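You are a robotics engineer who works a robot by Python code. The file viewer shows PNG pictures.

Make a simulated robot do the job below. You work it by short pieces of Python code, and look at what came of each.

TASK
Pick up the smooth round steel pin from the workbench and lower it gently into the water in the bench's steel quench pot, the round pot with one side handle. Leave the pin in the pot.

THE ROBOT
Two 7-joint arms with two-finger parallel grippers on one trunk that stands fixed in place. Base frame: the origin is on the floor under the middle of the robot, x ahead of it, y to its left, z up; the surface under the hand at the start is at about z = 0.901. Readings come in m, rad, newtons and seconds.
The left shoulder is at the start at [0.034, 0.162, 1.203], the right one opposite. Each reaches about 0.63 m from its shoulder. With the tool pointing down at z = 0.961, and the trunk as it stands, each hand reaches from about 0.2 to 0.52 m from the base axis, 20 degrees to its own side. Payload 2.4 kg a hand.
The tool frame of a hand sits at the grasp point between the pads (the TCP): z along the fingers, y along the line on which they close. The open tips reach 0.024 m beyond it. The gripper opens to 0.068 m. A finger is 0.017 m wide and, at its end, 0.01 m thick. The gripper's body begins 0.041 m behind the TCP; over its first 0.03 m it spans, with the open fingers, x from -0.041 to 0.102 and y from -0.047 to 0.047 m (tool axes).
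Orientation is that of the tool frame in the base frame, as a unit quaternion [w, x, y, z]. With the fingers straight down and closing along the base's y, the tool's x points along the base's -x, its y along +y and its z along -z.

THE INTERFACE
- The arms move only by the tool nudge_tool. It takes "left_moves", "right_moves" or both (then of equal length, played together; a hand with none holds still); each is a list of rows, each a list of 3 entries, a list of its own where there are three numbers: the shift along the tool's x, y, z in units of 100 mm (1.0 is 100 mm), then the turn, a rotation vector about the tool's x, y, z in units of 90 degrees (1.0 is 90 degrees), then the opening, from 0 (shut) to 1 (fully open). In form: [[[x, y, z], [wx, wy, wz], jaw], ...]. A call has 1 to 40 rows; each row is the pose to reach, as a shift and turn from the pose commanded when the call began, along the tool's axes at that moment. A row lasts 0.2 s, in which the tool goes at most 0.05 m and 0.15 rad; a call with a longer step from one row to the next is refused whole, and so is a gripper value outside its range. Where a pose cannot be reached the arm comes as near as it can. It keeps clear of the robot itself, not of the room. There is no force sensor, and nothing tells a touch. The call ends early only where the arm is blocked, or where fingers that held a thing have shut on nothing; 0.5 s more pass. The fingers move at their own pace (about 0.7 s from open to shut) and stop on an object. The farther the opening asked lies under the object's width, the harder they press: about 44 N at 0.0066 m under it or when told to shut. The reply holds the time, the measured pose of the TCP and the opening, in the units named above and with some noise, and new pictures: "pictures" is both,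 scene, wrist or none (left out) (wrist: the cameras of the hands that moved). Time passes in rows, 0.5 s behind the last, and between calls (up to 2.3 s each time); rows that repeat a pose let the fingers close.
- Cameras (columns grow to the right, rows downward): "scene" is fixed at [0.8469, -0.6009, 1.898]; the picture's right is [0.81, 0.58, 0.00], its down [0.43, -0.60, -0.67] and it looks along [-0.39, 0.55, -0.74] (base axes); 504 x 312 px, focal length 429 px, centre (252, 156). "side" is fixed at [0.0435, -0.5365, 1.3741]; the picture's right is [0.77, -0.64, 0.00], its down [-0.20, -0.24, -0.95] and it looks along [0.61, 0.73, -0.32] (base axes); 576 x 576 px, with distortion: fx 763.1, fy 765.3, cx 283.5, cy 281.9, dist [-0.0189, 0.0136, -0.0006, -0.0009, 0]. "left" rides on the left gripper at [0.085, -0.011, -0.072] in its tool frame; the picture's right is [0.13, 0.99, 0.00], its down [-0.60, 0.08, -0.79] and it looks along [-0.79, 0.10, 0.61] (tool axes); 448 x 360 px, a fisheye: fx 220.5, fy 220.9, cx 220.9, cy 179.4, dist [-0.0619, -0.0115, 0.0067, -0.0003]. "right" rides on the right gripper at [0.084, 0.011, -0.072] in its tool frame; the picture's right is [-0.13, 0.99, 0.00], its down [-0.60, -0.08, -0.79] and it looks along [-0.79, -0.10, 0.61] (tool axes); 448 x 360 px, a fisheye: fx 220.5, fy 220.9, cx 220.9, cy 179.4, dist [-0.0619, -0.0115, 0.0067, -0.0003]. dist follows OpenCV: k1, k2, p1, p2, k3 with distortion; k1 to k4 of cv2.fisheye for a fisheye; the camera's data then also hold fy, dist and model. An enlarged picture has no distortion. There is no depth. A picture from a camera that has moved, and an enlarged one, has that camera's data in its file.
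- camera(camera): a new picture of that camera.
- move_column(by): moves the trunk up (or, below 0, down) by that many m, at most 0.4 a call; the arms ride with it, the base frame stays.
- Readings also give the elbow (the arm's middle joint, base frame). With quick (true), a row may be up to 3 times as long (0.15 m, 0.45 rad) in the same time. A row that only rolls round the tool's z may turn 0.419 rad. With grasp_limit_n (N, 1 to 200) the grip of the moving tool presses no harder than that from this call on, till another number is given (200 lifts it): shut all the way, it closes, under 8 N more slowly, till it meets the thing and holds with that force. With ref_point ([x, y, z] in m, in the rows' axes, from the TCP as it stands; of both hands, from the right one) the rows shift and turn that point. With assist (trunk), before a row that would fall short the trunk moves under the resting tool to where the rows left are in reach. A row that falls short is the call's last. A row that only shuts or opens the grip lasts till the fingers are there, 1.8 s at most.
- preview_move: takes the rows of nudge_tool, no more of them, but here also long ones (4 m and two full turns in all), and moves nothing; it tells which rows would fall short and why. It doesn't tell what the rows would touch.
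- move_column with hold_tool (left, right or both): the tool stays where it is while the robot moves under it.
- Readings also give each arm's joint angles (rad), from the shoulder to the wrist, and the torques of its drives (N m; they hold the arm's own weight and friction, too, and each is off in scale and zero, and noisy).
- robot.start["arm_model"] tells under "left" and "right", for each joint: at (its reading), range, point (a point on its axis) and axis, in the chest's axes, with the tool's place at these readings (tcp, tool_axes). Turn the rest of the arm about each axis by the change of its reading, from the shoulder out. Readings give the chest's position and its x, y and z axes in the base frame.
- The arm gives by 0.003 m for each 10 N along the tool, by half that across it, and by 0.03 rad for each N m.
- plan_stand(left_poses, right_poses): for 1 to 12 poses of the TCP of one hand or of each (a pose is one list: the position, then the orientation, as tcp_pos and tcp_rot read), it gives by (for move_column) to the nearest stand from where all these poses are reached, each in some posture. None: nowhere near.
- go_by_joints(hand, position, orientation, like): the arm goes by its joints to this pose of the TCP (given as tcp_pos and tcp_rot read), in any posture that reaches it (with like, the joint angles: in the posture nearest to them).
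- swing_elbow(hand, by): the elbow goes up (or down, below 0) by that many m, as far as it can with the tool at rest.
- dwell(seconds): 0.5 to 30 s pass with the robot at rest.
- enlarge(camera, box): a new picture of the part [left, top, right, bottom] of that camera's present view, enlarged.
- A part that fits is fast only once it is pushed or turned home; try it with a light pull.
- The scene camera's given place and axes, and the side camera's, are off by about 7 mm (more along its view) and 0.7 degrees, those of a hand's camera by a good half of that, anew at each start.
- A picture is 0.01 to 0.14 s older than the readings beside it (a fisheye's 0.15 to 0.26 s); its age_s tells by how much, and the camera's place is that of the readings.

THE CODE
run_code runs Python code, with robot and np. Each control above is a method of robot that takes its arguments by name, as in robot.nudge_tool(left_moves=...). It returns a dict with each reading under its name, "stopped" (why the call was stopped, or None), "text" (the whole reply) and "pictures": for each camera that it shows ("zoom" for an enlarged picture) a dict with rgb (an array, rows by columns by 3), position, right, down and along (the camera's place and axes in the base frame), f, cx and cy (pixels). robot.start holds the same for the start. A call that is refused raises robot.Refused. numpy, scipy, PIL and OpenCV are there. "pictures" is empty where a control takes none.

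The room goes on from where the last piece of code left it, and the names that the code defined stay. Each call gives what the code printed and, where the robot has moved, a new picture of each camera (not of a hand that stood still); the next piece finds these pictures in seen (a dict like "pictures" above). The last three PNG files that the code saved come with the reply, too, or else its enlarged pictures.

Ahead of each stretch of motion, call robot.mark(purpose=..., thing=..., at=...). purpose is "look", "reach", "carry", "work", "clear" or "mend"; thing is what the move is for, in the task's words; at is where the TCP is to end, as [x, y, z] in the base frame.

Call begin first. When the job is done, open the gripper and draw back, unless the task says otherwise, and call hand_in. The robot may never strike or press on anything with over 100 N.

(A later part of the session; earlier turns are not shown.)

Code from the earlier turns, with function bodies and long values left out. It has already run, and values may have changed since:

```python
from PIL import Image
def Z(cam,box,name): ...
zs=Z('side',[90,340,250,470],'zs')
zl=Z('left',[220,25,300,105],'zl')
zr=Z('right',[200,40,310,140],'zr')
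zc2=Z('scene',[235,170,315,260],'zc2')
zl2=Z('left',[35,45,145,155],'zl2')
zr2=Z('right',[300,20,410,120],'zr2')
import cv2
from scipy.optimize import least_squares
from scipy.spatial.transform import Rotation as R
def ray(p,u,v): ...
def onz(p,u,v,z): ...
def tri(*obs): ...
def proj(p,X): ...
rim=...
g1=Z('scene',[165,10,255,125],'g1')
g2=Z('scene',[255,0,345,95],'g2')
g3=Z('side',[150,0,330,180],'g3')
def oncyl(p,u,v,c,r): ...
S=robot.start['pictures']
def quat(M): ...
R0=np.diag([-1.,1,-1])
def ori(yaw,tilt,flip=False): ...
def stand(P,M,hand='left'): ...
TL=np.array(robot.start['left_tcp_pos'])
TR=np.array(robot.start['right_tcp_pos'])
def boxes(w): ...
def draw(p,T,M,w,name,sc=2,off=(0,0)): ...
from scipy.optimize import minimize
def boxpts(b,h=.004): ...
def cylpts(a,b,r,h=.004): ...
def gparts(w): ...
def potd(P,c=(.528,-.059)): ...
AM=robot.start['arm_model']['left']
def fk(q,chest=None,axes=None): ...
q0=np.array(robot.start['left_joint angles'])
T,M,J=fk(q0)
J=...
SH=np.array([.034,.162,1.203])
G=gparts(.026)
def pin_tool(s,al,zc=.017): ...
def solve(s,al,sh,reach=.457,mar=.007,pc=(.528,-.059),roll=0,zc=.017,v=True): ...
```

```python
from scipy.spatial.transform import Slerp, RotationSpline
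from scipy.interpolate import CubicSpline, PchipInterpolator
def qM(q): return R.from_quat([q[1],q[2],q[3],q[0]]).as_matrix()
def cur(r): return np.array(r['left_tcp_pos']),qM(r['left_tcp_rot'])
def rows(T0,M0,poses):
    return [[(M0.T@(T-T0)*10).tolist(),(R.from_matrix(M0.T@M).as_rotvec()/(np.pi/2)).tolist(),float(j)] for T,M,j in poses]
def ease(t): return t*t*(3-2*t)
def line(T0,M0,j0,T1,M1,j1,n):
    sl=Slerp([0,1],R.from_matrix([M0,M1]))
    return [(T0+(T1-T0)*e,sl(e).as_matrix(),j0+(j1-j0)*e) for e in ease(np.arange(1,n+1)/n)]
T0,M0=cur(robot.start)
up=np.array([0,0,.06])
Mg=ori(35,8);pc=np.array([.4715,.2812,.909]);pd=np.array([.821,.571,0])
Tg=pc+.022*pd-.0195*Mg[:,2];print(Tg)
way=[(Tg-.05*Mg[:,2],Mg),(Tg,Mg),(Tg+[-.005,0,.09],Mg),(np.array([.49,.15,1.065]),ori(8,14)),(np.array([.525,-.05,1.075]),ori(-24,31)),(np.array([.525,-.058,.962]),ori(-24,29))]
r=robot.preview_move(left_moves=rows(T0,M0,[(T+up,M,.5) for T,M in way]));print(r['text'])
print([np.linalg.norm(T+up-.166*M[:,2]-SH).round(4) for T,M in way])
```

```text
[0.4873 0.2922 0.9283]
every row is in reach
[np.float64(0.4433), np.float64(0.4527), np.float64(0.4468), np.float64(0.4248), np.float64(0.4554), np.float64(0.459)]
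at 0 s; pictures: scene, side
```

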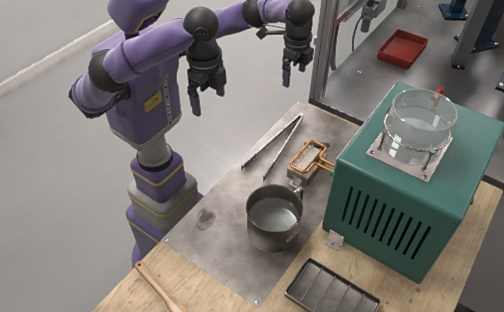

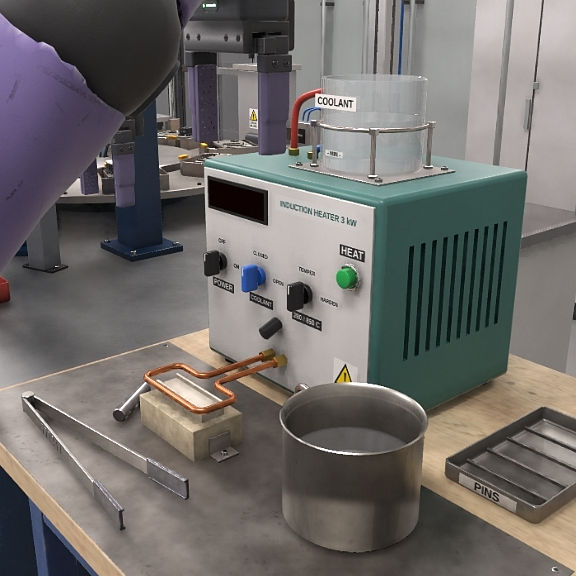

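```python
Tp=Tg-.045*Mg[:,2]
robot.mark(purpose='reach',thing='smooth round steel pin',at=Tg.tolist())
r=robot.move_column(by=-.07);print(r['text'])
T0,M0=cur(r)
rw=rows(T0,M0,line(T0,M0,1,Tp,Mg,.55,10))
pv=robot.preview_move(left_moves=rw);print(pv['text'])
if 'every row' in pv['text']:
    r=robot.nudge_tool(left_moves=rw);print(r['text'])
```

```text
clock: 1.4
left_tcp_pos: [0.4101, 0.1975, 1.1554]
left_tcp_rot: [-0.002, 0.0, 1.0, 0.0]
left_gripper_width: 0.068
left_joint angles: [2.098, 0.658, -1.487, 1.204, 1.785, -2.016, 0.611]
left_joint torques: [8.08, -0.73, 3.62, -0.91, -0.11, 0.12, -0.02]
left_elbow: [0.2262, 0.2909, 1.2229]
right_tcp_pos: [0.3657, -0.0903, 1.2467]
right_tcp_rot: [0.0, 0.0, 1.0, -0.002]
right_gripper_width: 0.068
right_joint angles: [2.506, 0.291, -1.833, 0.983, -0.883, 2.012, -2.402]
right_joint torques: [5.31, 0.37, 1.72, -0.89, -0.07, 0.01, -0.01]
right_elbow: [0.201, -0.2082, 1.3031]
trunk travel left (down, up): [-0.347, 0.502]
chest position: [0.0272, 0.0017, 1.1338]
chest axes: [[0.9957, -0.0001, -0.093], [0.0, 1.0, -0.0007], [0.093, 0.0007, 0.9957]]
every row is in reach
clock: 3.9
left_tcp_pos: [0.4816, 0.2876, 0.9713]
left_tcp_rot: [0.067, -0.302, 0.951, 0.02]
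left_gripper_width: 0.0382
left_joint angles: [1.735, 0.74, -1.7, 0.998, 1.55, -1.438, 0.878]
left_joint torques: [9.99, 0.26, 3.8, -0.92, -0.13, 0.14, -0.01]
left_elbow: [0.2338, 0.3044, 1.1465]
right_tcp_pos: [0.3656, -0.091, 1.2461]
right_tcp_rot: [-0.001, 0.0, 1.0, -0.002]
right_gripper_width: 0.068
right_joint angles: [2.505, 0.293, -1.833, 0.986, -0.883, 2.011, -2.402]
right_joint torques: [5.68, -0.71, 1.97, -1.32, 0.0, 0.09, 0.0]
right_elbow: [0.201, -0.2082, 1.3031]
left joints allow a turn about the tool's z of: [3.84, -2.094]
trunk travel left (down, up): [-0.347, 0.502]
chest position: [0.0277, 0.002, 1.1341]
chest axes: [[0.9956, -0.0001, -0.0933], [0.0, 1.0, -0.001], [0.0933, 0.001, 0.9956]]
at 4 s; pictures: scene, right, left, side
```

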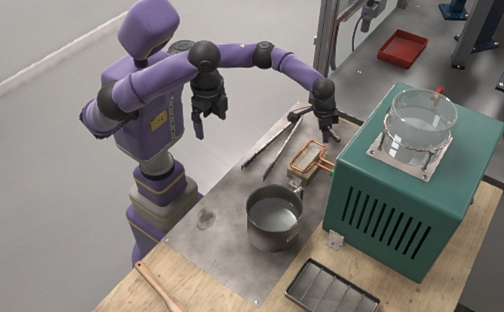

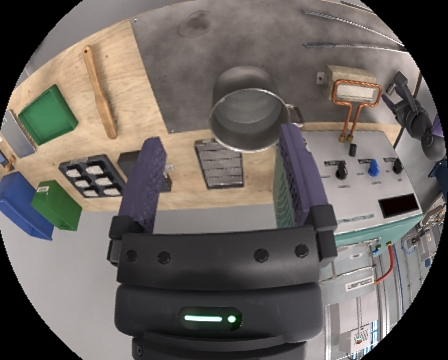

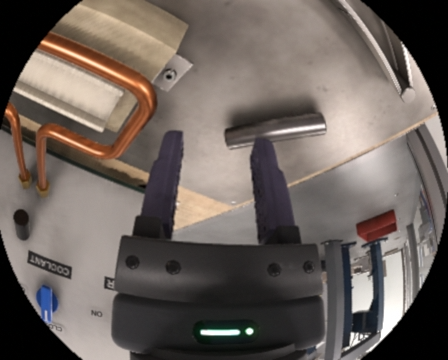

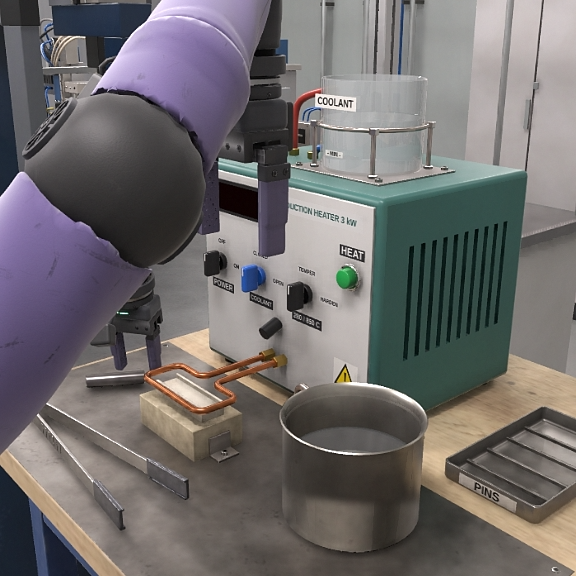

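```python
L1=seen['left'];S1=seen['side'];R1=seen['right']
a=Z('left',[210,80,340,180],'a');b=Z('side',[70,330,190,430],'b');c=Z('scene',[290,95,370,175],'c')
r2=robot.camera(camera='left');print(r2['text']);L2=r2['pictures']['left']
print(np.abs(cv2.GaussianBlur(L2['rgb'],(5,5),0).astype(int)-cv2.GaussianBlur(L1['rgb'],(5,5),0))[100:160,215:335].max())
print(onz(L1,227,139,.909),onz(L1,325,123,.909),onz(S1,87,381,.909),onz(S1,145,378,.909))
```

```text
a (448, 448, 3) {'position': array([0.412 , 0.2265, 1.0314]), 'right': array([-0.6751,  0.7375, -0.0198]), 'down': array([0.3533, 0.3467, 0.8689]), 'along': array([ 0.6476,  0.5795, -0.4946]), 'f': 605.6, 'cx': 32.7, 'cy': 395.8, 'age_s': 0.217}
b (576, 576, 3) {'position': array([ 0.0435, -0.5365,  1.3741]), 'right': array([ 0.7658, -0.6431,  0.    ]), 'down': array([-0.2035, -0.2424, -0.9486]), 'along': array([ 0.61  ,  0.7264, -0.3165]), 'f': 3654.4, 'cx': 1023.8, 'cy': -181.4, 'age_s': 0.032}
c (312, 504, 3) {'position': array([ 0.8469, -0.6009,  1.898 ]), 'right': array([0.8132, 0.582 , 0.    ]), 'down': array([ 0.43  , -0.6008, -0.6739]), 'along': array([-0.3922,  0.548 , -0.7389]), 'f': 1671.6, 'cx': -52.2, 'cy': 237.9, 'age_s': 0.024}
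taken
6
[0.517  0.3265 0.909 ] [0.4416 0.3679 0.909 ] [0.4522 0.3743 0.909 ] [0.5189 0.331  0.909 ]
at 4 s; pictures: a.png, b.png, c.png
```

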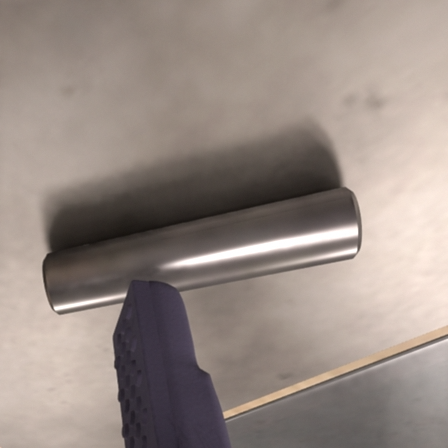

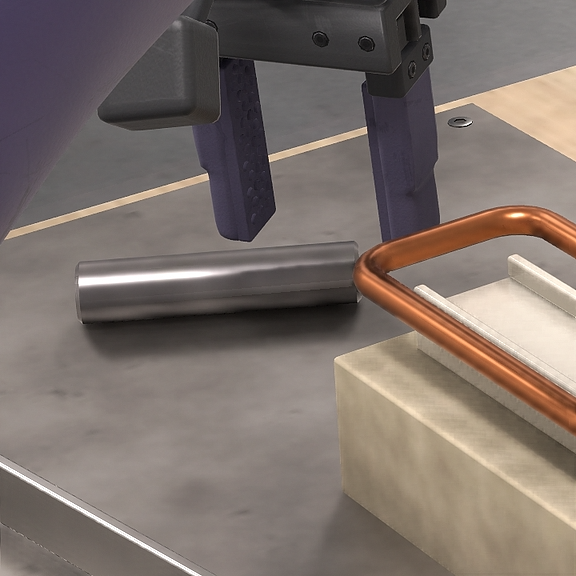

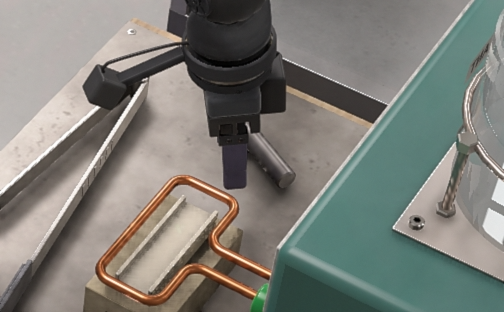

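```python
T1,M1=cur(r);rP=r
d1=Z('left',[135,15,215,95],'d1');d2=Z('left',[150,110,290,250],'d2');d3=Z('right',[200,55,310,165],'d3')
```

```text
d1 (448, 448, 3) {'position': array([0.412 , 0.2265, 1.0314]), 'right': array([-0.6751,  0.7375, -0.0198]), 'down': array([0.3533, 0.3467, 0.8689]), 'along': array([ 0.6476,  0.5795, -0.4946]), 'f': 658.5, 'cx': 420.5, 'cy': 715.1, 'age_s': 0.217}
d2 (448, 448, 3) {'position': array([0.412 , 0.2265, 1.0314]), 'right': array([-0.6751,  0.7375, -0.0198]), 'down': array([0.3533, 0.3467, 0.8689]), 'along': array([ 0.6476,  0.5795, -0.4946]), 'f': 646.9, 'cx': 226.9, 'cy': 221.8, 'age_s': 0.217}
d3 (448, 448, 3) {'position': array([ 0.2813, -0.0804,  1.3176]), 'right': array([ 0.1296,  0.9916, -0.0022]), 'down': array([ 0.6052, -0.0774,  0.7923]), 'along': array([ 0.7855, -0.1039, -0.6101]), 'f': 696.3, 'cx': 85.0, 'cy': 493.6, 'age_s': 0.242}
at 4 s; pictures: d1.png, d2.png, d3.png
```

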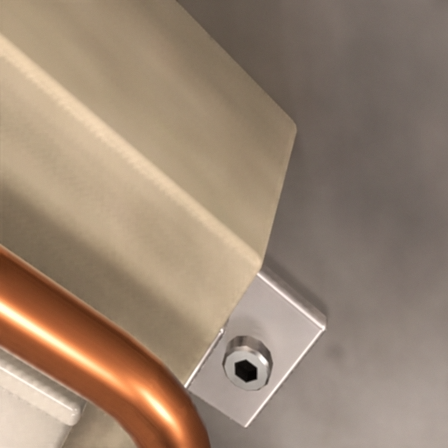

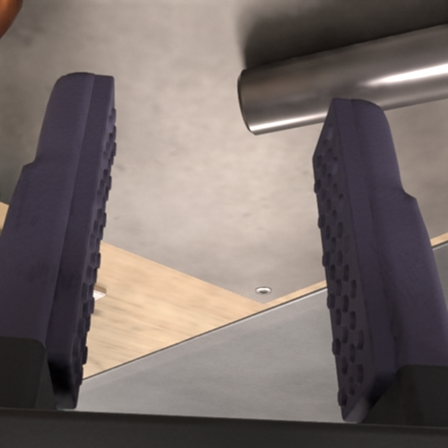

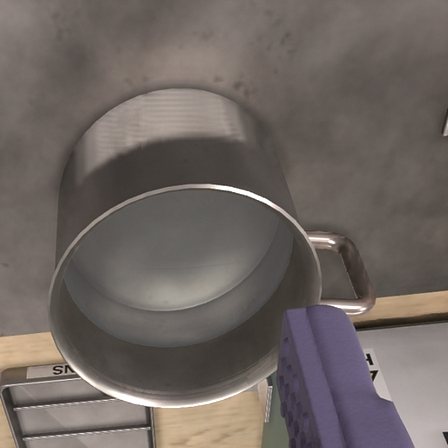

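```python
CI={'left':0,'right':1,'side':2,'scene':3}
def adj(p,e):
    A=np.stack([p['right'],p['down'],p['along']],1);q=dict(p)
    q['position']=p['position']+A@e[:3];B=A@R.from_rotvec(e[3:]).as_matrix()
    q['right'],q['down'],q['along']=B.T;return q
ML0=qM(robot.start['left_tcp_rot']);MR0=qM(robot.start['right_tcp_rot'])
known=[('left',d2,(114,76),T1+M1@[.0085,-.0191,.024]),('left',d2,(333,98),T1+M1@[.0085,.0191,.024]),('left',d2,(313,157),T1+M1@[-.0085,.0191,.024]),
('side',b,(250,241),T1+M1@[.0085,.0191,.024]),('side',g3,(152,455),TR+MR0@[.0085,.034,.024]),('side',g3,(217,449),TR+MR0@[-.0085,.034,.024]),('side',g3,(346,492),TR+MR0@[.0085,-.034,.024]),
('scene',c,(235,188),T1+M1@[0,-.027,.023]),('scene',g1,(217,287),TR+MR0@[0,-.042,.023]),('scene',g2,(205,286),TL+ML0@[0,-.042,.023])]
free={'bb':[('left',d1,(297,128)),('left',zl,(118,232)),('side',zs,(185,350))],
'bt':[('left',d1,(262,262)),('left',zl,(122,266)),('side',zs,(180,252))],
'bc':[('left',d1,(325,327)),('left',zl,(148,287))],
'ss':[('left',d2,(263,290)),('side',zs,(273,74)),('right',zr2,(194,408))],
'rs':[('side',zs,(485,452)),('right',zr,(418,143)),('scene',zc2,(318,46))],
'ns':[('scene',c,(132,32)),('right',zr2,(396,144))]}
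rims=[('side',)+rim['s'],('right',)+rim['r'],('scene',)+rim['c'],('right',d3,[(49,310),(60,260),(100,213),(150,190),(200,184),(250,195),(295,226),(319,270),(250,387),(200,405),(160,407),(110,395),(68,362)]),
('left',zl2,[(204,350),(215,334),(235,330),(280,345),(320,378),(335,410),(325,426),(300,429),(255,412),(218,380)])]
def angres(p,uv,X):
    o,d=ray(p,*uv);v=X-o;D=np.linalg.norm(v);return np.cross(d,v)/np.hypot(.0007,.002*D)
def bundle():
    sig=np.array([[.0025]*3+[.0045]*3]*2+[[.004,.004,.007]+[.008]*3]*2)
    X0=[tri(*[(p,)+uv for _,p,uv in o])[0] for o in free.values()]
    def res(x):
        E=x[:24].reshape(4,6);pot=x[24:28];X=x[28:].reshape(-1,3);o=[(E/sig).ravel()]
        for n,p,uv,P in known:o.append(angres(adj(p,E[CI[n]]),uv,P))
        for (k,ob),P in zip(free.items(),X):
            for n,p,uv in ob:o.append(angres(adj(p,E[CI[n]]),uv,P))
            if k in('bb','ss','ns'):o.append([(P[2]-(.901 if k=='bb' else .9015))/.0012])
        for n,p,pts in rims:
            q=adj(p,E[CI[n]]);P=np.array([onz(q,u,v,pot[2]) for u,v in pts]);o.append((np.hypot(P[:,0]-pot[0],P[:,1]-pot[1])-pot[3])/.002)
        return np.concatenate(o)
    f=least_squares(res,np.r_[np.zeros(24),.528,-.059,1.011,.0725,np.ravel(X0)],x_scale=.003)
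    sd=np.sqrt(np.diag(np.linalg.inv(f.jac.T@f.jac)))
    print('rms',np.sqrt(np.mean(f.fun**2)),'max',np.abs(f.fun).max(),'\n',f.x[:24].reshape(4,6),'\npot',f.x[24:28],sd[24:28],'\n',f.x[28:].reshape(-1,3))
    return f.x[:24].reshape(4,6),f.x[24:28]
E,pot=bundle()
qa=adj(a,E[0]);qb=adj(b,E[2]);qc=adj(c,E[3])
edges=[(qa,[(52,253),(200,220),(342,187),(60,314),(220,284),(352,259)]),(qb,[(82,262),(220,251),(352,241),(86,323),(220,313),(355,302)])]
def pres(x):
    c0=np.array([.48,x[0],x[1]]);d=np.array([np.cos(x[2]),np.sin(x[2]),0]);o=[]
    for p,pts in edges:
        for uv in pts:
            oo,dd=ray(p,*uv);n=np.cross(d,dd);n/=np.linalg.norm(n);o.append(abs(n@(oo-c0))-x[3])
    o.append((x[1]-x[3]-.901));return np.array(o)
f=least_squares(pres,[.347,.909,-.5,.008],x_scale=[.001,.001,.01,.001]);print(f.x,np.degrees(f.x[2]),f.fun)
zc_=f.x[1]
print(onz(qa,47,284,zc_),onz(qa,355,222,zc_),onz(qb,77,293,zc_),onz(qc,287,180,zc_))
```

```text
rms 0.45098462766058556 max 2.368832080661312 
 [[ 0.0002 -0.0059  0.0008 -0.0004  0.0008  0.0018]
 [-0.0005  0.0018 -0.0009  0.001  -0.0011 -0.0012]
 [-0.0057 -0.0026  0.0046 -0.0032  0.0013  0.0005]
 [-0.0009  0.0006 -0.0061 -0.0052 -0.0024  0.0029]] 
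pot [ 0.5262 -0.0612  1.0114  0.0724] [0.0012 0.0011 0.0013 0.0004] 
 [[0.4552 0.2383 0.9011]
 [0.4547 0.2379 0.9401]
 [0.4757 0.2579 0.9035]
 [0.6092 0.4275 0.9016]
 [0.4884 0.1061 0.9088]
 [0.3097 0.4293 0.9015]]
[ 0.3309  0.9173 -0.5006  0.0092] -28.681602211732123 [ 0.0012  0.0012  0.0015 -0.0028 -0.0026 -0.0025  0.0027  0.0025  0.0022
 -0.0039 -0.0034 -0.0032  0.0071]
[0.504  0.3136 0.9173] [0.4371 0.351  0.9173] [0.4413 0.3609 0.9173] [0.5182 0.3284 0.9173]
at 4 s; pictures: none, as the robot has not moved
```

```python
for n,p,uv,P in known: print(n,uv,proj(p,P).round(0),proj(adj(p,E[CI[n]]),P).round(0))
print('cam in tool',M1.T@(d2['position']-T1),M1.T@d2['along'],ML0.T@(zl['position']-TL),ML0.T@zl['along'])
for nm,EE in(('raw',E*0),('adj',E)):
    print(nm)
    for k,z in(('bb',.901),('bt',.940),('bc',.9035),('ss',.9015)):
        print(k,[onz(adj(p,EE[CI[n]]),*uv,z)[:2] for n,p,uv in free[k]])
    qa=adj(a,EE[0]);qb=adj(b,EE[2]);qc=adj(c,EE[3]);z=.9095
    print('pin',onz(qa,47,284,z),onz(qa,355,222,z),'side',onz(qb,77,293,z),onz(qb,357,271,z),'scene',onz(qc,287,180,z))
e1=Z('right',[385,60,445,130],'e1')
```

```text
left (114, 76) [[123.  43.]] [[120.  75.]]
left (333, 98) [[331.  65.]] [[329.  95.]]
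left (313, 157) [[310. 130.]] [[309. 158.]]
side (250, 241) [[242. 245.]] [[255. 246.]]
side (152, 455) [[137. 455.]] [[156. 455.]]
side (217, 449) [[197. 448.]] [[216. 448.]]
side (346, 492) [[316. 489.]] [[339. 490.]]
scene (235, 188) [[232. 198.]] [[236. 188.]]
scene (217, 287) [[211. 291.]] [[216. 285.]]
scene (205, 286) [[202. 293.]] [[205. 285.]]
cam in tool [ 0.0828 -0.0099 -0.0723] [-0.7859  0.101   0.6099] [ 0.0858 -0.0111 -0.0711] [-0.7893  0.1026  0.6054]
raw
bb [array([0.4593, 0.2401]), array([0.4595, 0.2384]), array([0.4578, 0.2363])]
bt [array([0.4596, 0.2402]), array([0.4591, 0.2377]), array([0.4574, 0.2346])]
bc [array([0.4805, 0.2607]), array([0.4808, 0.258 ])]
ss [array([0.62  , 0.4378]), array([0.6111, 0.4264]), array([0.6091, 0.428 ])]
pin [0.5173 0.3256 0.9095] [0.4422 0.3675 0.9095] side [0.4505 0.374  0.9095] [0.52   0.3347 0.9095] scene [0.5125 0.348  0.9095]
adj
bb [array([0.4554, 0.2383]), array([0.4549, 0.2383]), array([0.4553, 0.2395])]
bt [array([0.4549, 0.2381]), array([0.4543, 0.2374]), array([0.4549, 0.2376])]
bc [array([0.4756, 0.258 ]), array([0.4759, 0.2576])]
ss [array([0.6096, 0.4277]), array([0.6075, 0.4272]), array([0.6095, 0.4276])]
pin [0.5108 0.3199 0.9095] [0.4391 0.3601 0.9095] side [0.448  0.376  0.9095] [0.5171 0.3368 0.9095] scene [0.5155 0.3358 0.9095]
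e1 (448, 448, 3) {'position': array([ 0.2813, -0.0804,  1.3176]), 'right': array([ 0.1296,  0.9916, -0.0022]), 'down': array([ 0.6052, -0.0774,  0.7923]), 'along': array([ 0.7855, -0.1039, -0.6101]), 'f': 243.4, 'cx': -74.1, 'cy': 521.8, 'age_s': 0.242}
at 4 s; pictures: e1.png
```

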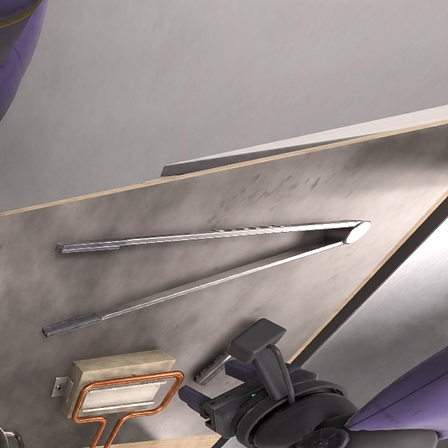

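```python
z=.9095
print('d2',onz(adj(d2,E[0]),245,102,z),'e1',onz(adj(e1,E[1]),198,380,z),'zr2 start',onz(adj(zr2,E[1]),161,314,z),onz(adj(zl,E[0]),172,194,z),onz(adj(zs,E[2]),103,325,z))
print({k:p['age_s'] for k,p in rP['pictures'].items()},L1['age_s'],S1['age_s'])
ra=robot.enlarge(camera='left',box=[210,80,340,180]);a2=ra['pictures']['zoom'];print({k:v for k,v in ra.items() if k!='pictures'},a2['age_s'])
b2=robot.enlarge(camera='side',box=[70,330,190,430])['pictures']['zoom'];print(b2['age_s'])
Image.fromarray(np.hstack([a['rgb'],a2['rgb']])).save('aa.png');Image.fromarray(np.hstack([b['rgb'],b2['rgb']])).save('bb.png')
ims=[cv2.resize(p['rgb'][80:180,200:350],None,fx=3,fy=3) for p in (rP['pictures']['left'],L1)]
ims2=[cv2.resize(p['rgb'][330:430,50:200],None,fx=3,fy=3) for p in (rP['pictures'].get('side',S1),S1)]
Image.fromarray(np.vstack([np.hstack(ims),np.hstack(ims2)])).save('cc.png')
```

```text
d2 [0.5101 0.3204 0.9095] e1 [0.5013 0.3184 0.9095] zr2 start [0.4326 0.2594 0.9095] [0.4342 0.2577 0.9095] [0.435  0.2598 0.9095]
{} 0.217 0.032
{'stopped': None, 'text': '2.75 times; it has an f, cx and cy of its own', '2.75 times; it has an f, cx and cy of its own': ''} 0.217
0.032
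Traceback (most recent call last):
  File "code16", line 7, in <module>
    ims=[cv2.resize(p['rgb'][80:180,200:350],None,fx=3,fy=3) for p in (rP['pictures']['left'],L1)]
                                                                       ~~~~~~~~~~~~~~^^^^^^^^
KeyError: 'left'
at 4 s; pictures: aa.png, bb.png
```

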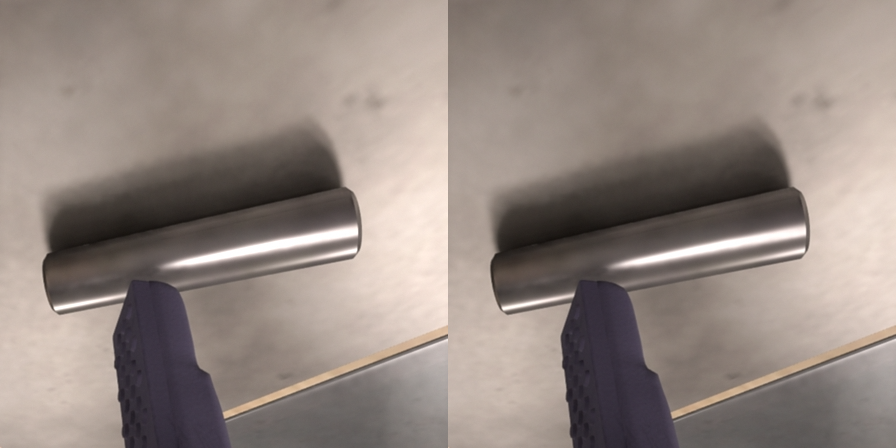

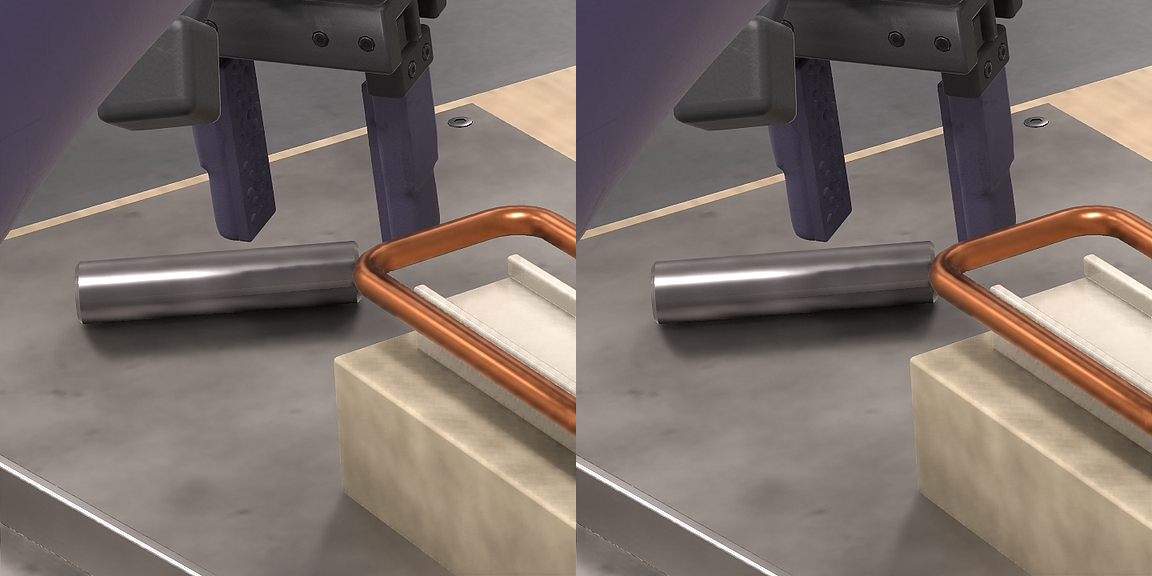

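```python
SL=adj(S['left'],E[0]);SR=adj(S['right'],E[1]);SS=adj(S['side'],E[2]);SC=adj(S['scene'],E[3])
qs=adj(zs,E[2]);qd=adj(d2,E[0]);qa=adj(a,E[0]);qb=adj(b,E[2]);qc=adj(c,E[3]);qr=adj(zr2,E[1])
print('wood edge',onz(qs,0,136,.9),onz(qs,420,13,.9),onz(qa,447,327,.9),onz(qa,228,222,.9),onz(qd,447,242,.9),onz(qr,422,124,.9),onz(qr,185,440,.9),onz(qc,136,19,.9))
print('sheet edge',onz(qs,0,142,.901),onz(qs,283,61,.901),onz(qd,268,303,.901))
print('post base',tri((SC,311,100),(SL,360,33),(SR,409,54)))
print('bar',tri((SC,311,100),(qr,432,116)))
print(proj(adj(R1,E[1]),[[.51,.32,.9095],[.44,.36,.9095]]),proj(SC,[[.517,.337,.9095]]))
f1=Z('right',[378,90,408,122],'f1');f2=Z('scene',[322,122,346,146],'f2');f3=Z('scene',[270,0,430,150],'f3')
```

```text
wood edge [0.4889 0.4476 0.9   ] [0.6984 0.4471 0.9   ] [0.4405 0.4425 0.9   ] [0.4653 0.3458 0.9   ] [0.5243 0.449  0.9   ] [0.2995 0.4422 0.9   ] [0.6924 0.4643 0.9   ] [0.3033 0.4477 0.9   ]
sheet edge [0.4852 0.4402 0.901 ] [0.6191 0.4377 0.901 ] [0.62   0.4418 0.901 ]
post base (array([0.3528, 0.4197, 0.9462]), [0.0055, 0.0309, 0.026])
bar (array([0.2976, 0.5422, 0.8214]), [0.0077, 0.0077])
[[387.0411  95.2166]
 [401.8352  75.8748]] [[339.5455 141.151 ]]
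f1 (448, 448, 3) {'position': array([ 0.2813, -0.0804,  1.3176]), 'right': array([ 0.1296,  0.9916, -0.0022]), 'down': array([ 0.6052, -0.0774,  0.7923]), 'along': array([ 0.7855, -0.1039, -0.6101]), 'f': 928.5, 'cx': -883.1, 'cy': 702.0, 'age_s': 0.242}
f2 (312, 504, 3) {'position': array([ 0.8469, -0.6009,  1.898 ]), 'right': array([0.8132, 0.582 , 0.    ]), 'down': array([ 0.43  , -0.6008, -0.6739]), 'along': array([-0.3922,  0.548 , -0.7389]), 'f': 5571.9, 'cx': -814.0, 'cy': 442.0, 'age_s': 0.024}
f3 (312, 504, 3) {'position': array([ 0.8469, -0.6009,  1.898 ]), 'right': array([0.8132, 0.582 , 0.    ]), 'down': array([ 0.43  , -0.6008, -0.6739]), 'along': array([-0.3922,  0.548 , -0.7389]), 'f': 891.5, 'cx': 48.2, 'cy': 324.5, 'age_s': 0.024}
at 4 s; pictures: f1.png, f2.png, f3.png
```

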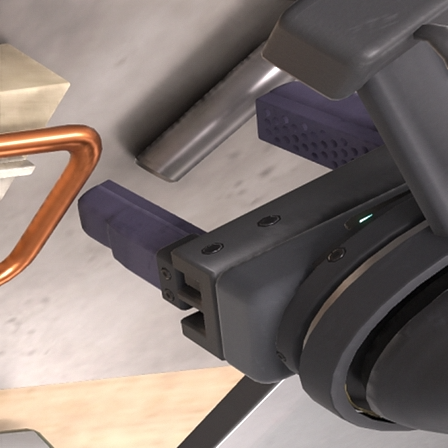

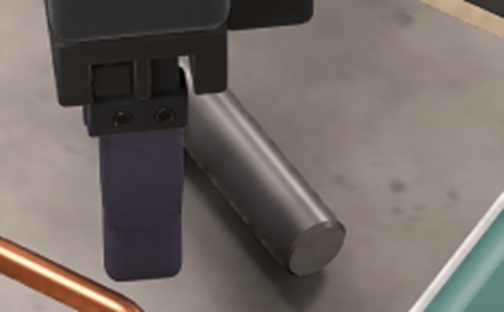

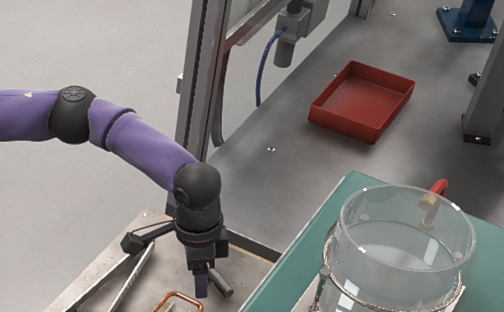

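```python
print('post on floor',onz(SC,311,100,0),onz(SL,362,30,0),onz(SR,410,53,0),onz(qr,432,116,0))
print('bar on floor',onz(SC,335,113,0),onz(SL,325,125,0),onz(qr,320,270,0))
q1=adj(f1,E[1]);q2=adj(f2,E[3]);z=.9095
print('brick in f1',onz(q1,70,84,.901),onz(q1,45,118,.94))
nn=np.array([.492,.871,0]);dd=np.array([.871,-.492,0])
for nm,p,e1_,e2_,end in [('right',q1,[(139,158),(262,48)],[(178,180),(258,97)],(157,168)),('left',qa,[(52,253),(342,187)],[(60,314),(352,259)],(47,284)),('side',qb,[(82,262),(352,241)],[(86,323),(355,302)],(357,271)),('scene',q2,[(228,92),(341,223)],[(186,152),(290,270)],(317,249))]:
    A=[onz(p,*u,z)@nn for u in e1_];B=[onz(p,*u,z)@nn for u in e2_]
    print(nm,p['age_s'],np.round(A+B,4),np.mean(A+B).round(4),onz(p,*end,z),(onz(p,*end,z)@dd).round(4))
ch=rP['chest position'];ax=rP['chest axes'];qn=np.array(rP['left_joint angles']);Tf,Mf,J=fk(qn,ch,ax);print(Tf-T1,J[1],J[5]);SH=J[1]
```

```text
post on floor [-0.1267  1.4342  0.    ] [0.2957 1.1059 0.    ] [0.562 1.468 0.   ] [0.3178 1.4157 0.    ]
bar on floor [0.0679 1.4122 0.    ] [1.1757 1.137  0.    ] [0.6463 1.4522 0.    ]
brick in f1 [0.4703 0.2724 0.901 ] [0.4635 0.2378 0.94  ]
right 0.242 [0.5166 0.5139 0.5416 0.5333] 0.5264 [0.5044 0.3212 0.9095] 0.2813
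left 0.217 [0.5179 0.5165 0.5449 0.5442] 0.5309 [0.5108 0.3199 0.9095] 0.2875
side 0.032 [0.5688 0.5688 0.5278 0.5273] 0.5481 [0.5171 0.3368 0.9095] 0.2847
scene 0.024 [0.556  0.5565 0.5349 0.5363] 0.5459 [0.5156 0.3358 0.9095] 0.2839
[-0.0058  0.0014  0.0033] [0.0414 0.1634 1.1329] [0.4555 0.2756 1.1388]
at 4 s; pictures: none, as the robot has not moved
```

```python
def ZZ(cam,box,n=3):
    ps=[robot.enlarge(camera=cam,box=box)['pictures']['zoom'] for _ in range(n)]
    p=adj(ps[0],E[CI[cam]]);p['img']=np.mean([q['rgb'].astype(np.float32) for q in ps],0);return p
V={'right':ZZ('right',[376,72,416,116]),'left':ZZ('left',[185,65,335,185]),'side':ZZ('side',[75,345,165,435]),'scene':ZZ('scene',[310,108,365,150])}
res_=.0002;dg=np.arange(.19,.33,res_);ng=np.arange(.47,.62,res_)
DD,NN=np.meshgrid(dg,ng[::-1]);PW=DD[...,None]*dd+NN[...,None]*nn+[0,0,.901]
def rect(p):
    uv=proj(p,PW.reshape(-1,3)).reshape(*DD.shape,2).astype(np.float32)
    return cv2.remap(p['img'].mean(2),uv[...,0],uv[...,1],cv2.INTER_CUBIC)
RC={k:rect(p) for k,p in V.items()}
def hp(im):
    l=np.log(np.maximum(im,5));return cv2.GaussianBlur(l,(0,0),1.5)-cv2.GaussianBlur(l,(0,0),25)
t=[np.clip(128+hp(RC[k])*900,0,255).astype(np.uint8) for k in RC]
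Image.fromarray(np.vstack([np.hstack(t[:2]),np.hstack(t[2:])])).save('tex.png')
t=[np.clip(RC[k]*1.3,0,255).astype(np.uint8) for k in RC]
Image.fromarray(np.vstack([np.hstack(t[:2]),np.hstack(t[2:])])).save('rect.png')
```

```text
at 4 s; pictures: tex.png, rect.png
```

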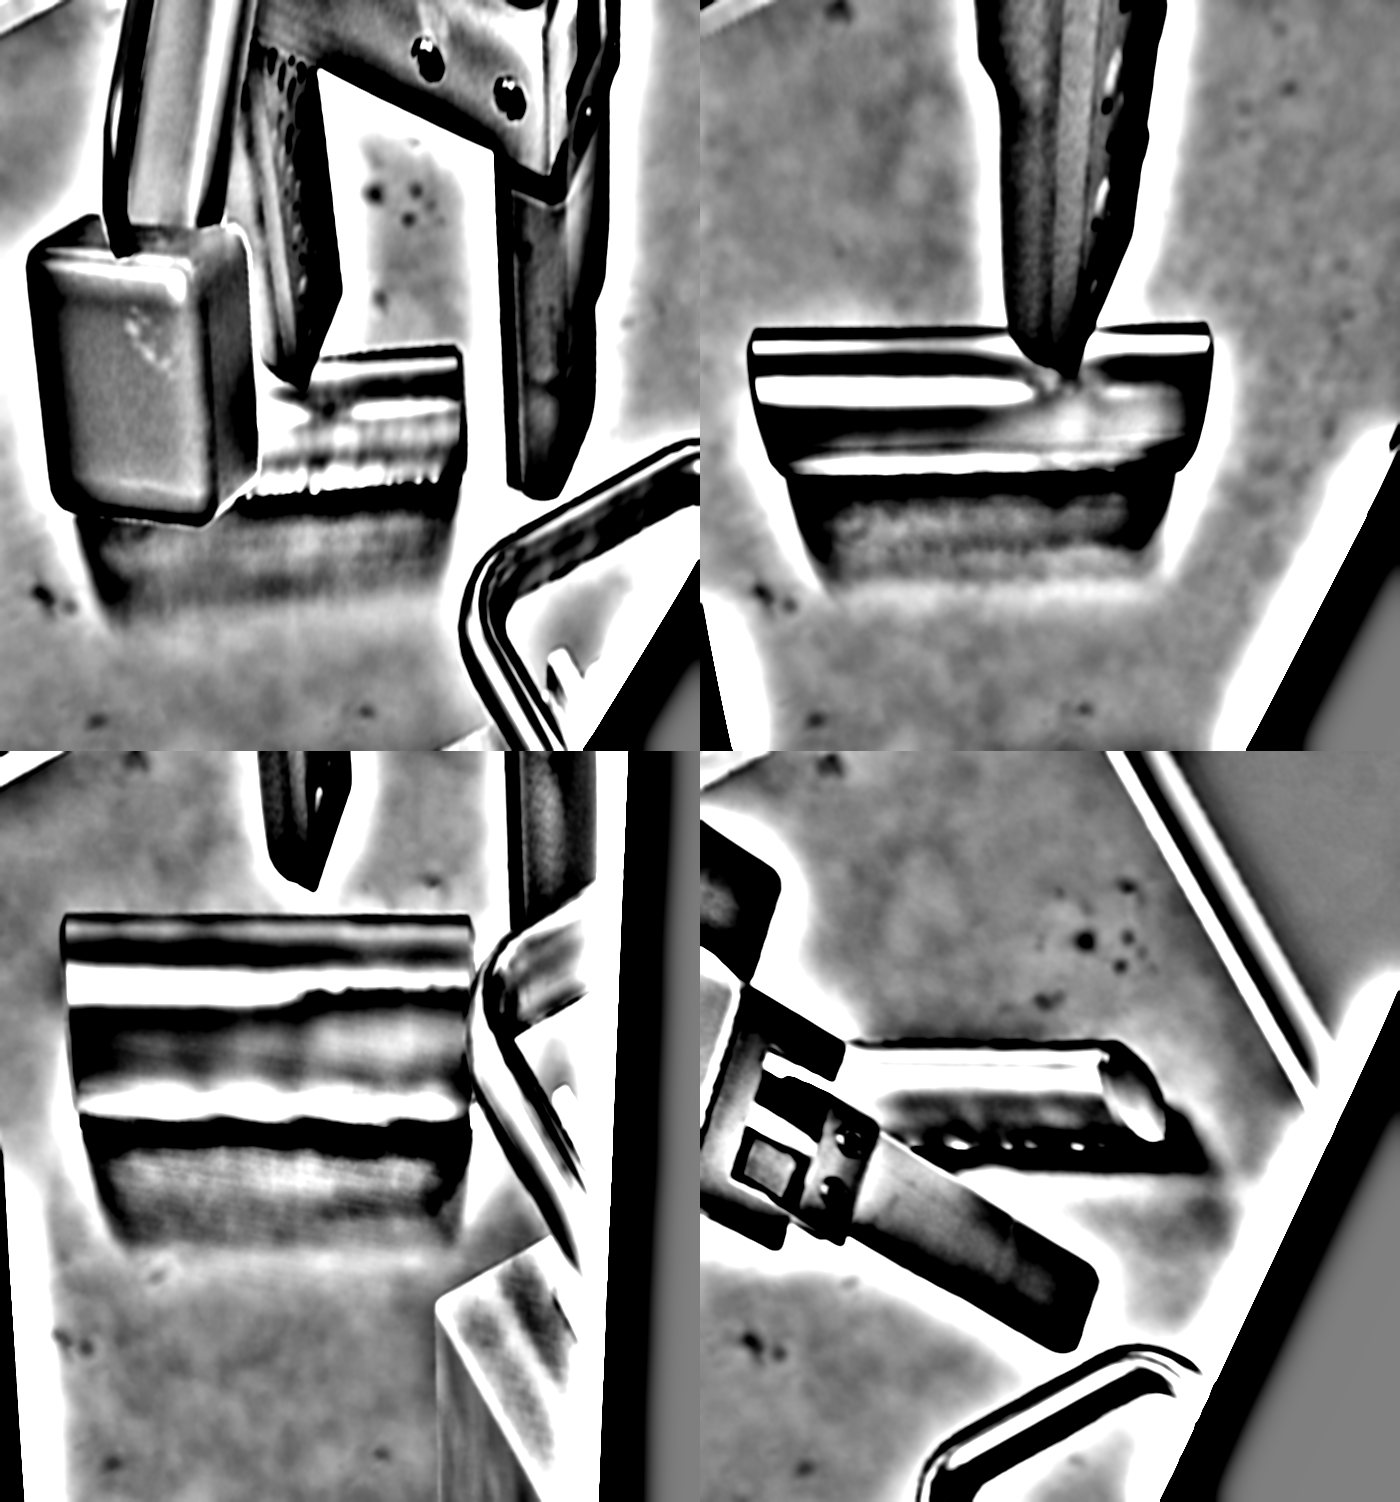

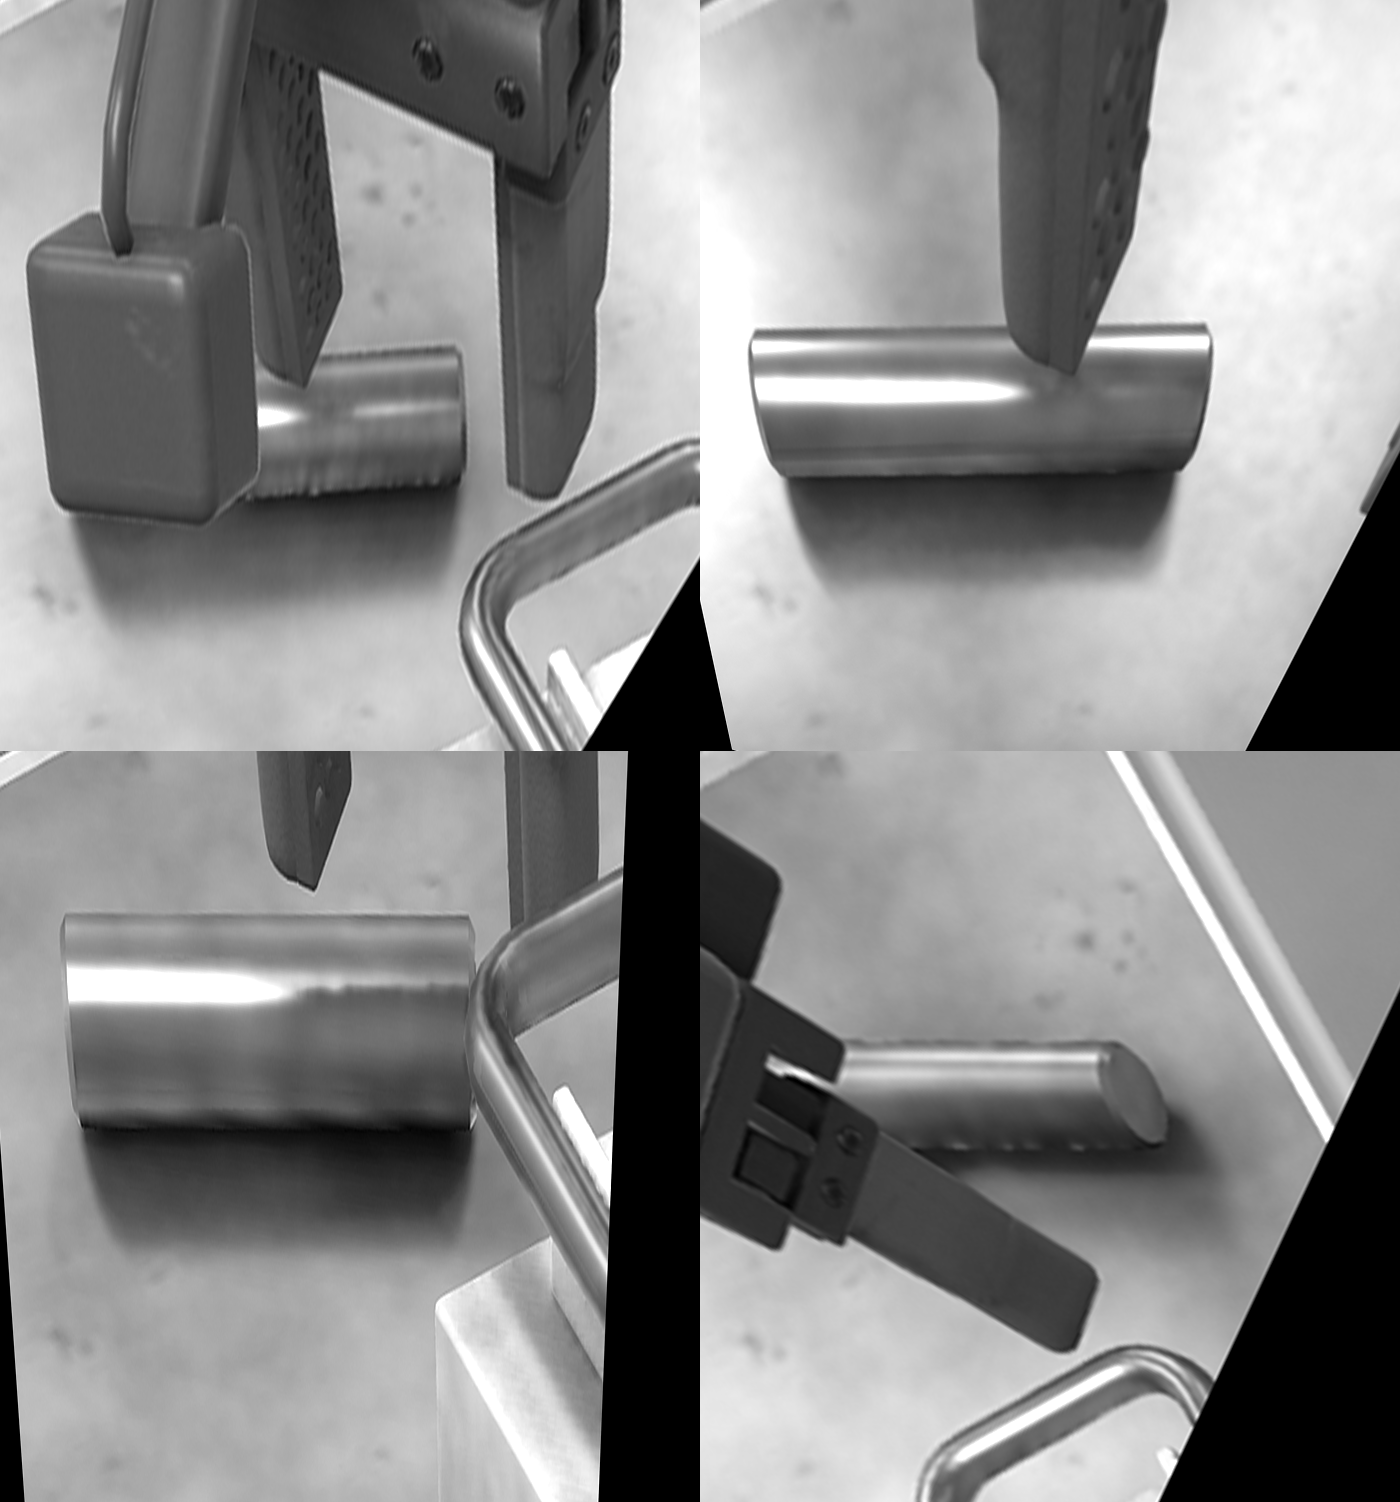

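```python
from scipy.ndimage import map_coordinates, gaussian_filter
sp={'right':{'A':(43,597),'B':(69,607),'C':(97,720),'D':(366,712),'E':(374,193),'F':(409,219),'G':(416,189)},
'left':{'A':(64,595),'B':(90,605),'C':(116,720),'D':(384,709),'H':(138,12)},
'side':{'B':(86,598),'C':(113,714),'D':(382,704),'H':(137,13),'I':(432,132)},
'scene':{'A':(52,594),'B':(79,604),'C':(105,718),'E':(386,191),'F':(420,217),'G':(428,188),'H':(131,17),'I':(428,136)}}
def cen(im,x,y):
    l=np.log(np.maximum(im,5));g=gaussian_filter(l,4.5)
    for _ in range(4):
        yy,xx=np.mgrid[-11:12,-11:12];v=map_coordinates(g,[yy+y,xx+x],order=1,mode='nearest');rr=np.hypot(xx,yy)
        m=(rr>9)&(rr<12);co=np.linalg.lstsq(np.c_[np.ones(m.sum()),xx[m],yy[m]],v[m],rcond=None)[0]
        w=np.maximum(co[0]+co[1]*xx+co[2]*yy-v,0)**2*(rr<10);x+=(w*xx).sum()/w.sum();y+=(w*yy).sum()/w.sum()
    return np.array([x,y])
SP={k:{n:cen(RC[k],*xy) for n,xy in s.items()} for k,s in sp.items()}
for k in SP: print(k,{n:(v-SP['scene'][n]).round(1) for n,v in SP[k].items() if n in SP['scene']},SP[k].get('D'))
def edge(im,x,y):
    pr=im[y-9:y+10,x-8:x+9].mean(1);g=np.abs(np.diff(pr));i=g.argmax();lo=max(0,i-3);w=g[lo:i+4]**2
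    return y-9+.5+(w*np.arange(lo,lo+len(w))).sum()/w.sum()
EG={'right':[(345,355,494),(390,351,490),(440,348,486)],'left':[(110,328,477),(200,327,476),(280,326,475),(450,324,472)],'side':[(110,164,378),(200,164,378),(280,164,379),(400,165,379),(450,165,379)],'scene':[(270,291,398),(330,291,398),(395,291,399)]}
for k,L in EG.items():
    o=V[k]['position'];on=o@nn;h=o[2]-.901
    for x,yt,yb in L:
        t=edge(RC[k],x,yt);bt=edge(RC[k],x,yb);nf=ng[-1]-t*res_;n0=ng[-1]-bt*res_
        cf=1/np.tan(np.arctan2(h,nf-on)/2);cn=np.tan(np.arctan2(h,n0-on)/2);rad=(nf-n0)/(cf+cn)
        print(k,x,round(t,1),round(bt,1),'r mm',round(rad*1e3,2),'n mm',round((n0+rad*cn)*1e3,2),'top only',round((nf-.009*cf)*1e3,2))
print({k:[a for a in v] for k,v in seen.items()})
```

```text
right {'A': array([-9.2,  3.1]), 'B': array([-8.7,  3.8]), 'C': array([-7.9,  3.5]), 'E': array([-11.8,   3.7]), 'F': array([-11.8,   4. ]), 'G': array([-12. ,   3.9])} [366.4785 711.475 ]
left {'A': array([10.7,  1.9]), 'B': array([10.7,  2.5]), 'C': array([11. ,  2.5]), 'H': array([ 7.5, -3.8])} [384.9336 708.9754]
side {'B': array([ 7.1, -5.6]), 'C': array([ 7.7, -4.9]), 'H': array([ 6.4, -4.3]), 'I': array([ 5. , -5.3])} [381.8961 702.7545]
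scene {'A': array([0., 0.]), 'B': array([0., 0.]), 'C': array([0., 0.]), 'E': array([0., 0.]), 'F': array([0., 0.]), 'G': array([0., 0.]), 'H': array([0., 0.]), 'I': array([0., 0.])} None
right 345 353.0 489.5 r mm 8.91 n mm 525.58 top only 525.33
right 390 349.2 486.3 r mm 8.94 n mm 526.22 top only 526.06
right 440 346.1 483.7 r mm 8.97 n mm 526.76 top only 526.67
left 110 328.1 475.9 r mm 9.05 n mm 528.52 top only 528.67
left 200 327.2 474.9 r mm 9.04 n mm 528.72 top only 528.83
left 280 325.8 473.2 r mm 9.01 n mm 529.04 top only 529.08
left 450 323.6 467.8 r mm 8.8 n mm 530.02 top only 529.45
side 110 161.8 375.1 r mm 8.92 n mm 547.01 top only 546.66
side 200 162.5 375.4 r mm 8.91 n mm 546.95 top only 546.53
side 280 162.9 376.2 r mm 8.93 n mm 546.79 top only 546.46
side 400 163.5 371.5 r mm 8.7 n mm 547.69 top only 546.34
side 450 163.7 371.8 r mm 8.71 n mm 547.63 top only 546.3
scene 270 298.4 397.9 r mm 8.24 n mm 544.89 top only 543.47
scene 330 298.5 398.0 r mm 8.24 n mm 544.88 top only 543.45
scene 395 289.2 397.2 r mm 8.93 n mm 545.41 top only 545.28
{'scene': ['position', 'right', 'down', 'along', 'f', 'cx', 'cy', 'age_s', 'rgb'], 'right': ['position', 'right', 'down', 'along', 'f', 'cx', 'cy', 'fy', 'dist', 'model', 'age_s', 'rgb'], 'left': ['position', 'right', 'down', 'along', 'f', 'cx', 'cy', 'fy', 'dist', 'model', 'age_s', 'rgb'], 'side': ['position', 'right', 'down', 'along', 'f', 'cx', 'cy', 'fy', 'dist', 'model', 'age_s', 'rgb']}
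at 4 s; pictures: none, as the robot has not moved
```

```python
def gori(yaw,al,ga):
    return R.from_euler('z',yaw,degrees=True).as_matrix()@R.from_euler('x',ga,degrees=True).as_matrix()@R.from_euler('y',-al,degrees=True).as_matrix()@R0
def trap(n,k=2):
    v=np.minimum(np.minimum(np.arange(1,n+1),np.arange(n,0,-1))/(k+1),1);return np.cumsum(v)/v.sum()
def line2(T0,M0,j0,T1,M1,j1,n,k=2):
    sl=Slerp([0,1],R.from_matrix([M0,M1]))
    return [(T0+(T1-T0)*e,sl(min(e,1)).as_matrix(),j0+(j1-j0)*e) for e in trap(n,k)]
pc=.546*nn+.2445*dd+[0,0,.91];Mg=gori(-29.6,12,4.5);print(pc,Mg[:,2],Mg[:,2]@nn)
Tg=pc+.02*dd-.0195*Mg[:,2];Tp=Tg-.035*Mg[:,2];print(Tg,Tp,np.linalg.norm(Tg-.166*Mg[:,2]-SH))
T0,M0=cur(rP);path=line2(T0,M0,.55,Tp,Mg,.55,10)
pv=robot.preview_move(left_moves=rows(T0,M0,path+[(Tg,Mg,.55)]));print(pv['text'])
if 'every row' in pv['text']:
    robot.mark(purpose='reach',thing='smooth round steel pin',at=Tg.tolist())
    r=robot.nudge_tool(left_moves=rows(T0,M0,path));print(r['text'])
```

```text
[0.4816 0.3553 0.91  ] [ 0.2187 -0.036  -0.9751] 0.07626578486286811
[0.4947 0.3461 0.929 ] [0.4871 0.3474 0.9631] 0.4596307209387815
every row is in reach
clock: 6.8
left_tcp_pos: [0.4887, 0.3488, 0.9636]
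left_tcp_rot: [0.113, 0.26, 0.959, 0.012]
left_gripper_width: 0.0382
left_joint angles: [1.655, 0.808, -1.6, 0.763, 1.639, -1.318, -0.581]
left_joint torques: [9.56, -0.48, 3.34, -0.83, -0.03, 0.2, 0.07]
left_elbow: [0.2247, 0.3194, 1.135]
right_tcp_pos: [0.3655, -0.0907, 1.2461]
right_tcp_rot: [-0.001, 0.0, 1.0, -0.002]
right_gripper_width: 0.068
right_joint angles: [2.503, 0.298, -1.834, 0.995, -0.883, 2.005, -2.398]
right_joint torques: [5.52, -0.3, 1.81, -1.4, -0.05, 0.11, -0.02]
right_elbow: [0.2028, -0.2071, 1.3076]
left joints allow a turn about the tool's z of: [2.269, -3.491]
trunk travel left (down, up): [-0.347, 0.502]
chest position: [0.0274, 0.0011, 1.1361]
chest axes: [[0.9957, -0.0001, -0.0924], [0.0, 1.0, -0.0015], [0.0924, 0.0014, 0.9957]]
at 7 s; pictures: scene, left, side
```

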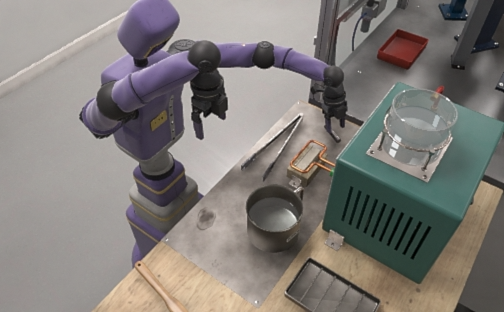

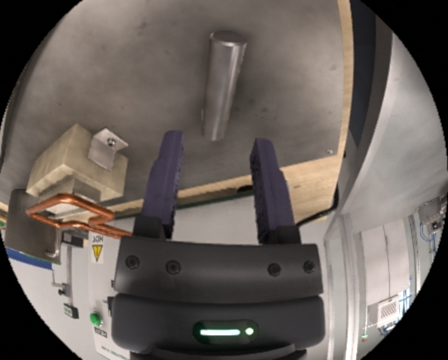

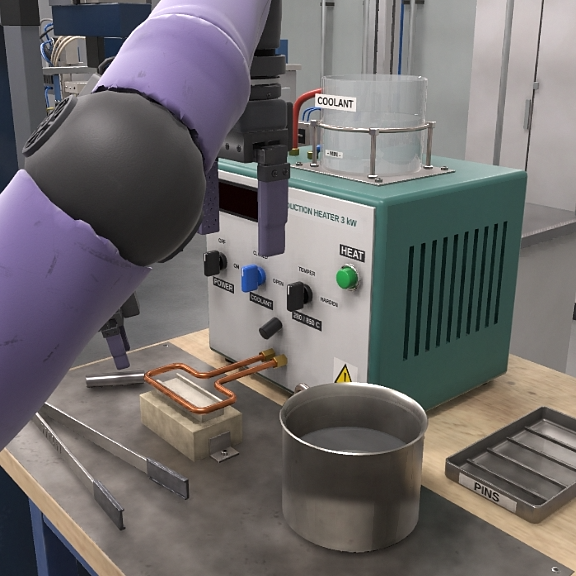

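```python
rQ=r;T2,M2=cur(r)
h1=Z('left',[150,20,290,170],'h1');h2=Z('side',[75,315,165,405],'h2');h3=Z('left',[60,110,140,190],'h3')
```

```text
h1 (448, 448, 3) {'position': array([0.3952, 0.3853, 1.0144]), 'right': array([0.3845, 0.9215, 0.0539]), 'down': array([ 0.3696, -0.2071,  0.9058]), 'along': array([ 0.846 , -0.3283, -0.4203]), 'f': 470.8, 'cx': 226.8, 'cy': 468.0, 'age_s': 0.21}
h2 (576, 576, 3) {'position': array([ 0.0435, -0.5365,  1.3741]), 'right': array([ 0.7658, -0.6431,  0.    ]), 'down': array([-0.2035, -0.2424, -0.9486]), 'along': array([ 0.61  ,  0.7264, -0.3165]), 'f': 4871.4, 'cx': 1332.6, 'cy': -210.1, 'age_s': 0.025}
h3 (448, 448, 3) {'position': array([0.3952, 0.3853, 1.0144]), 'right': array([0.3845, 0.9215, 0.0539]), 'down': array([ 0.3696, -0.2071,  0.9058]), 'along': array([ 0.846 , -0.3283, -0.4203]), 'f': 720.7, 'cx': 728.0, 'cy': 358.2, 'age_s': 0.21}
at 7 s; pictures: h1.png, h2.png, h3.png
```

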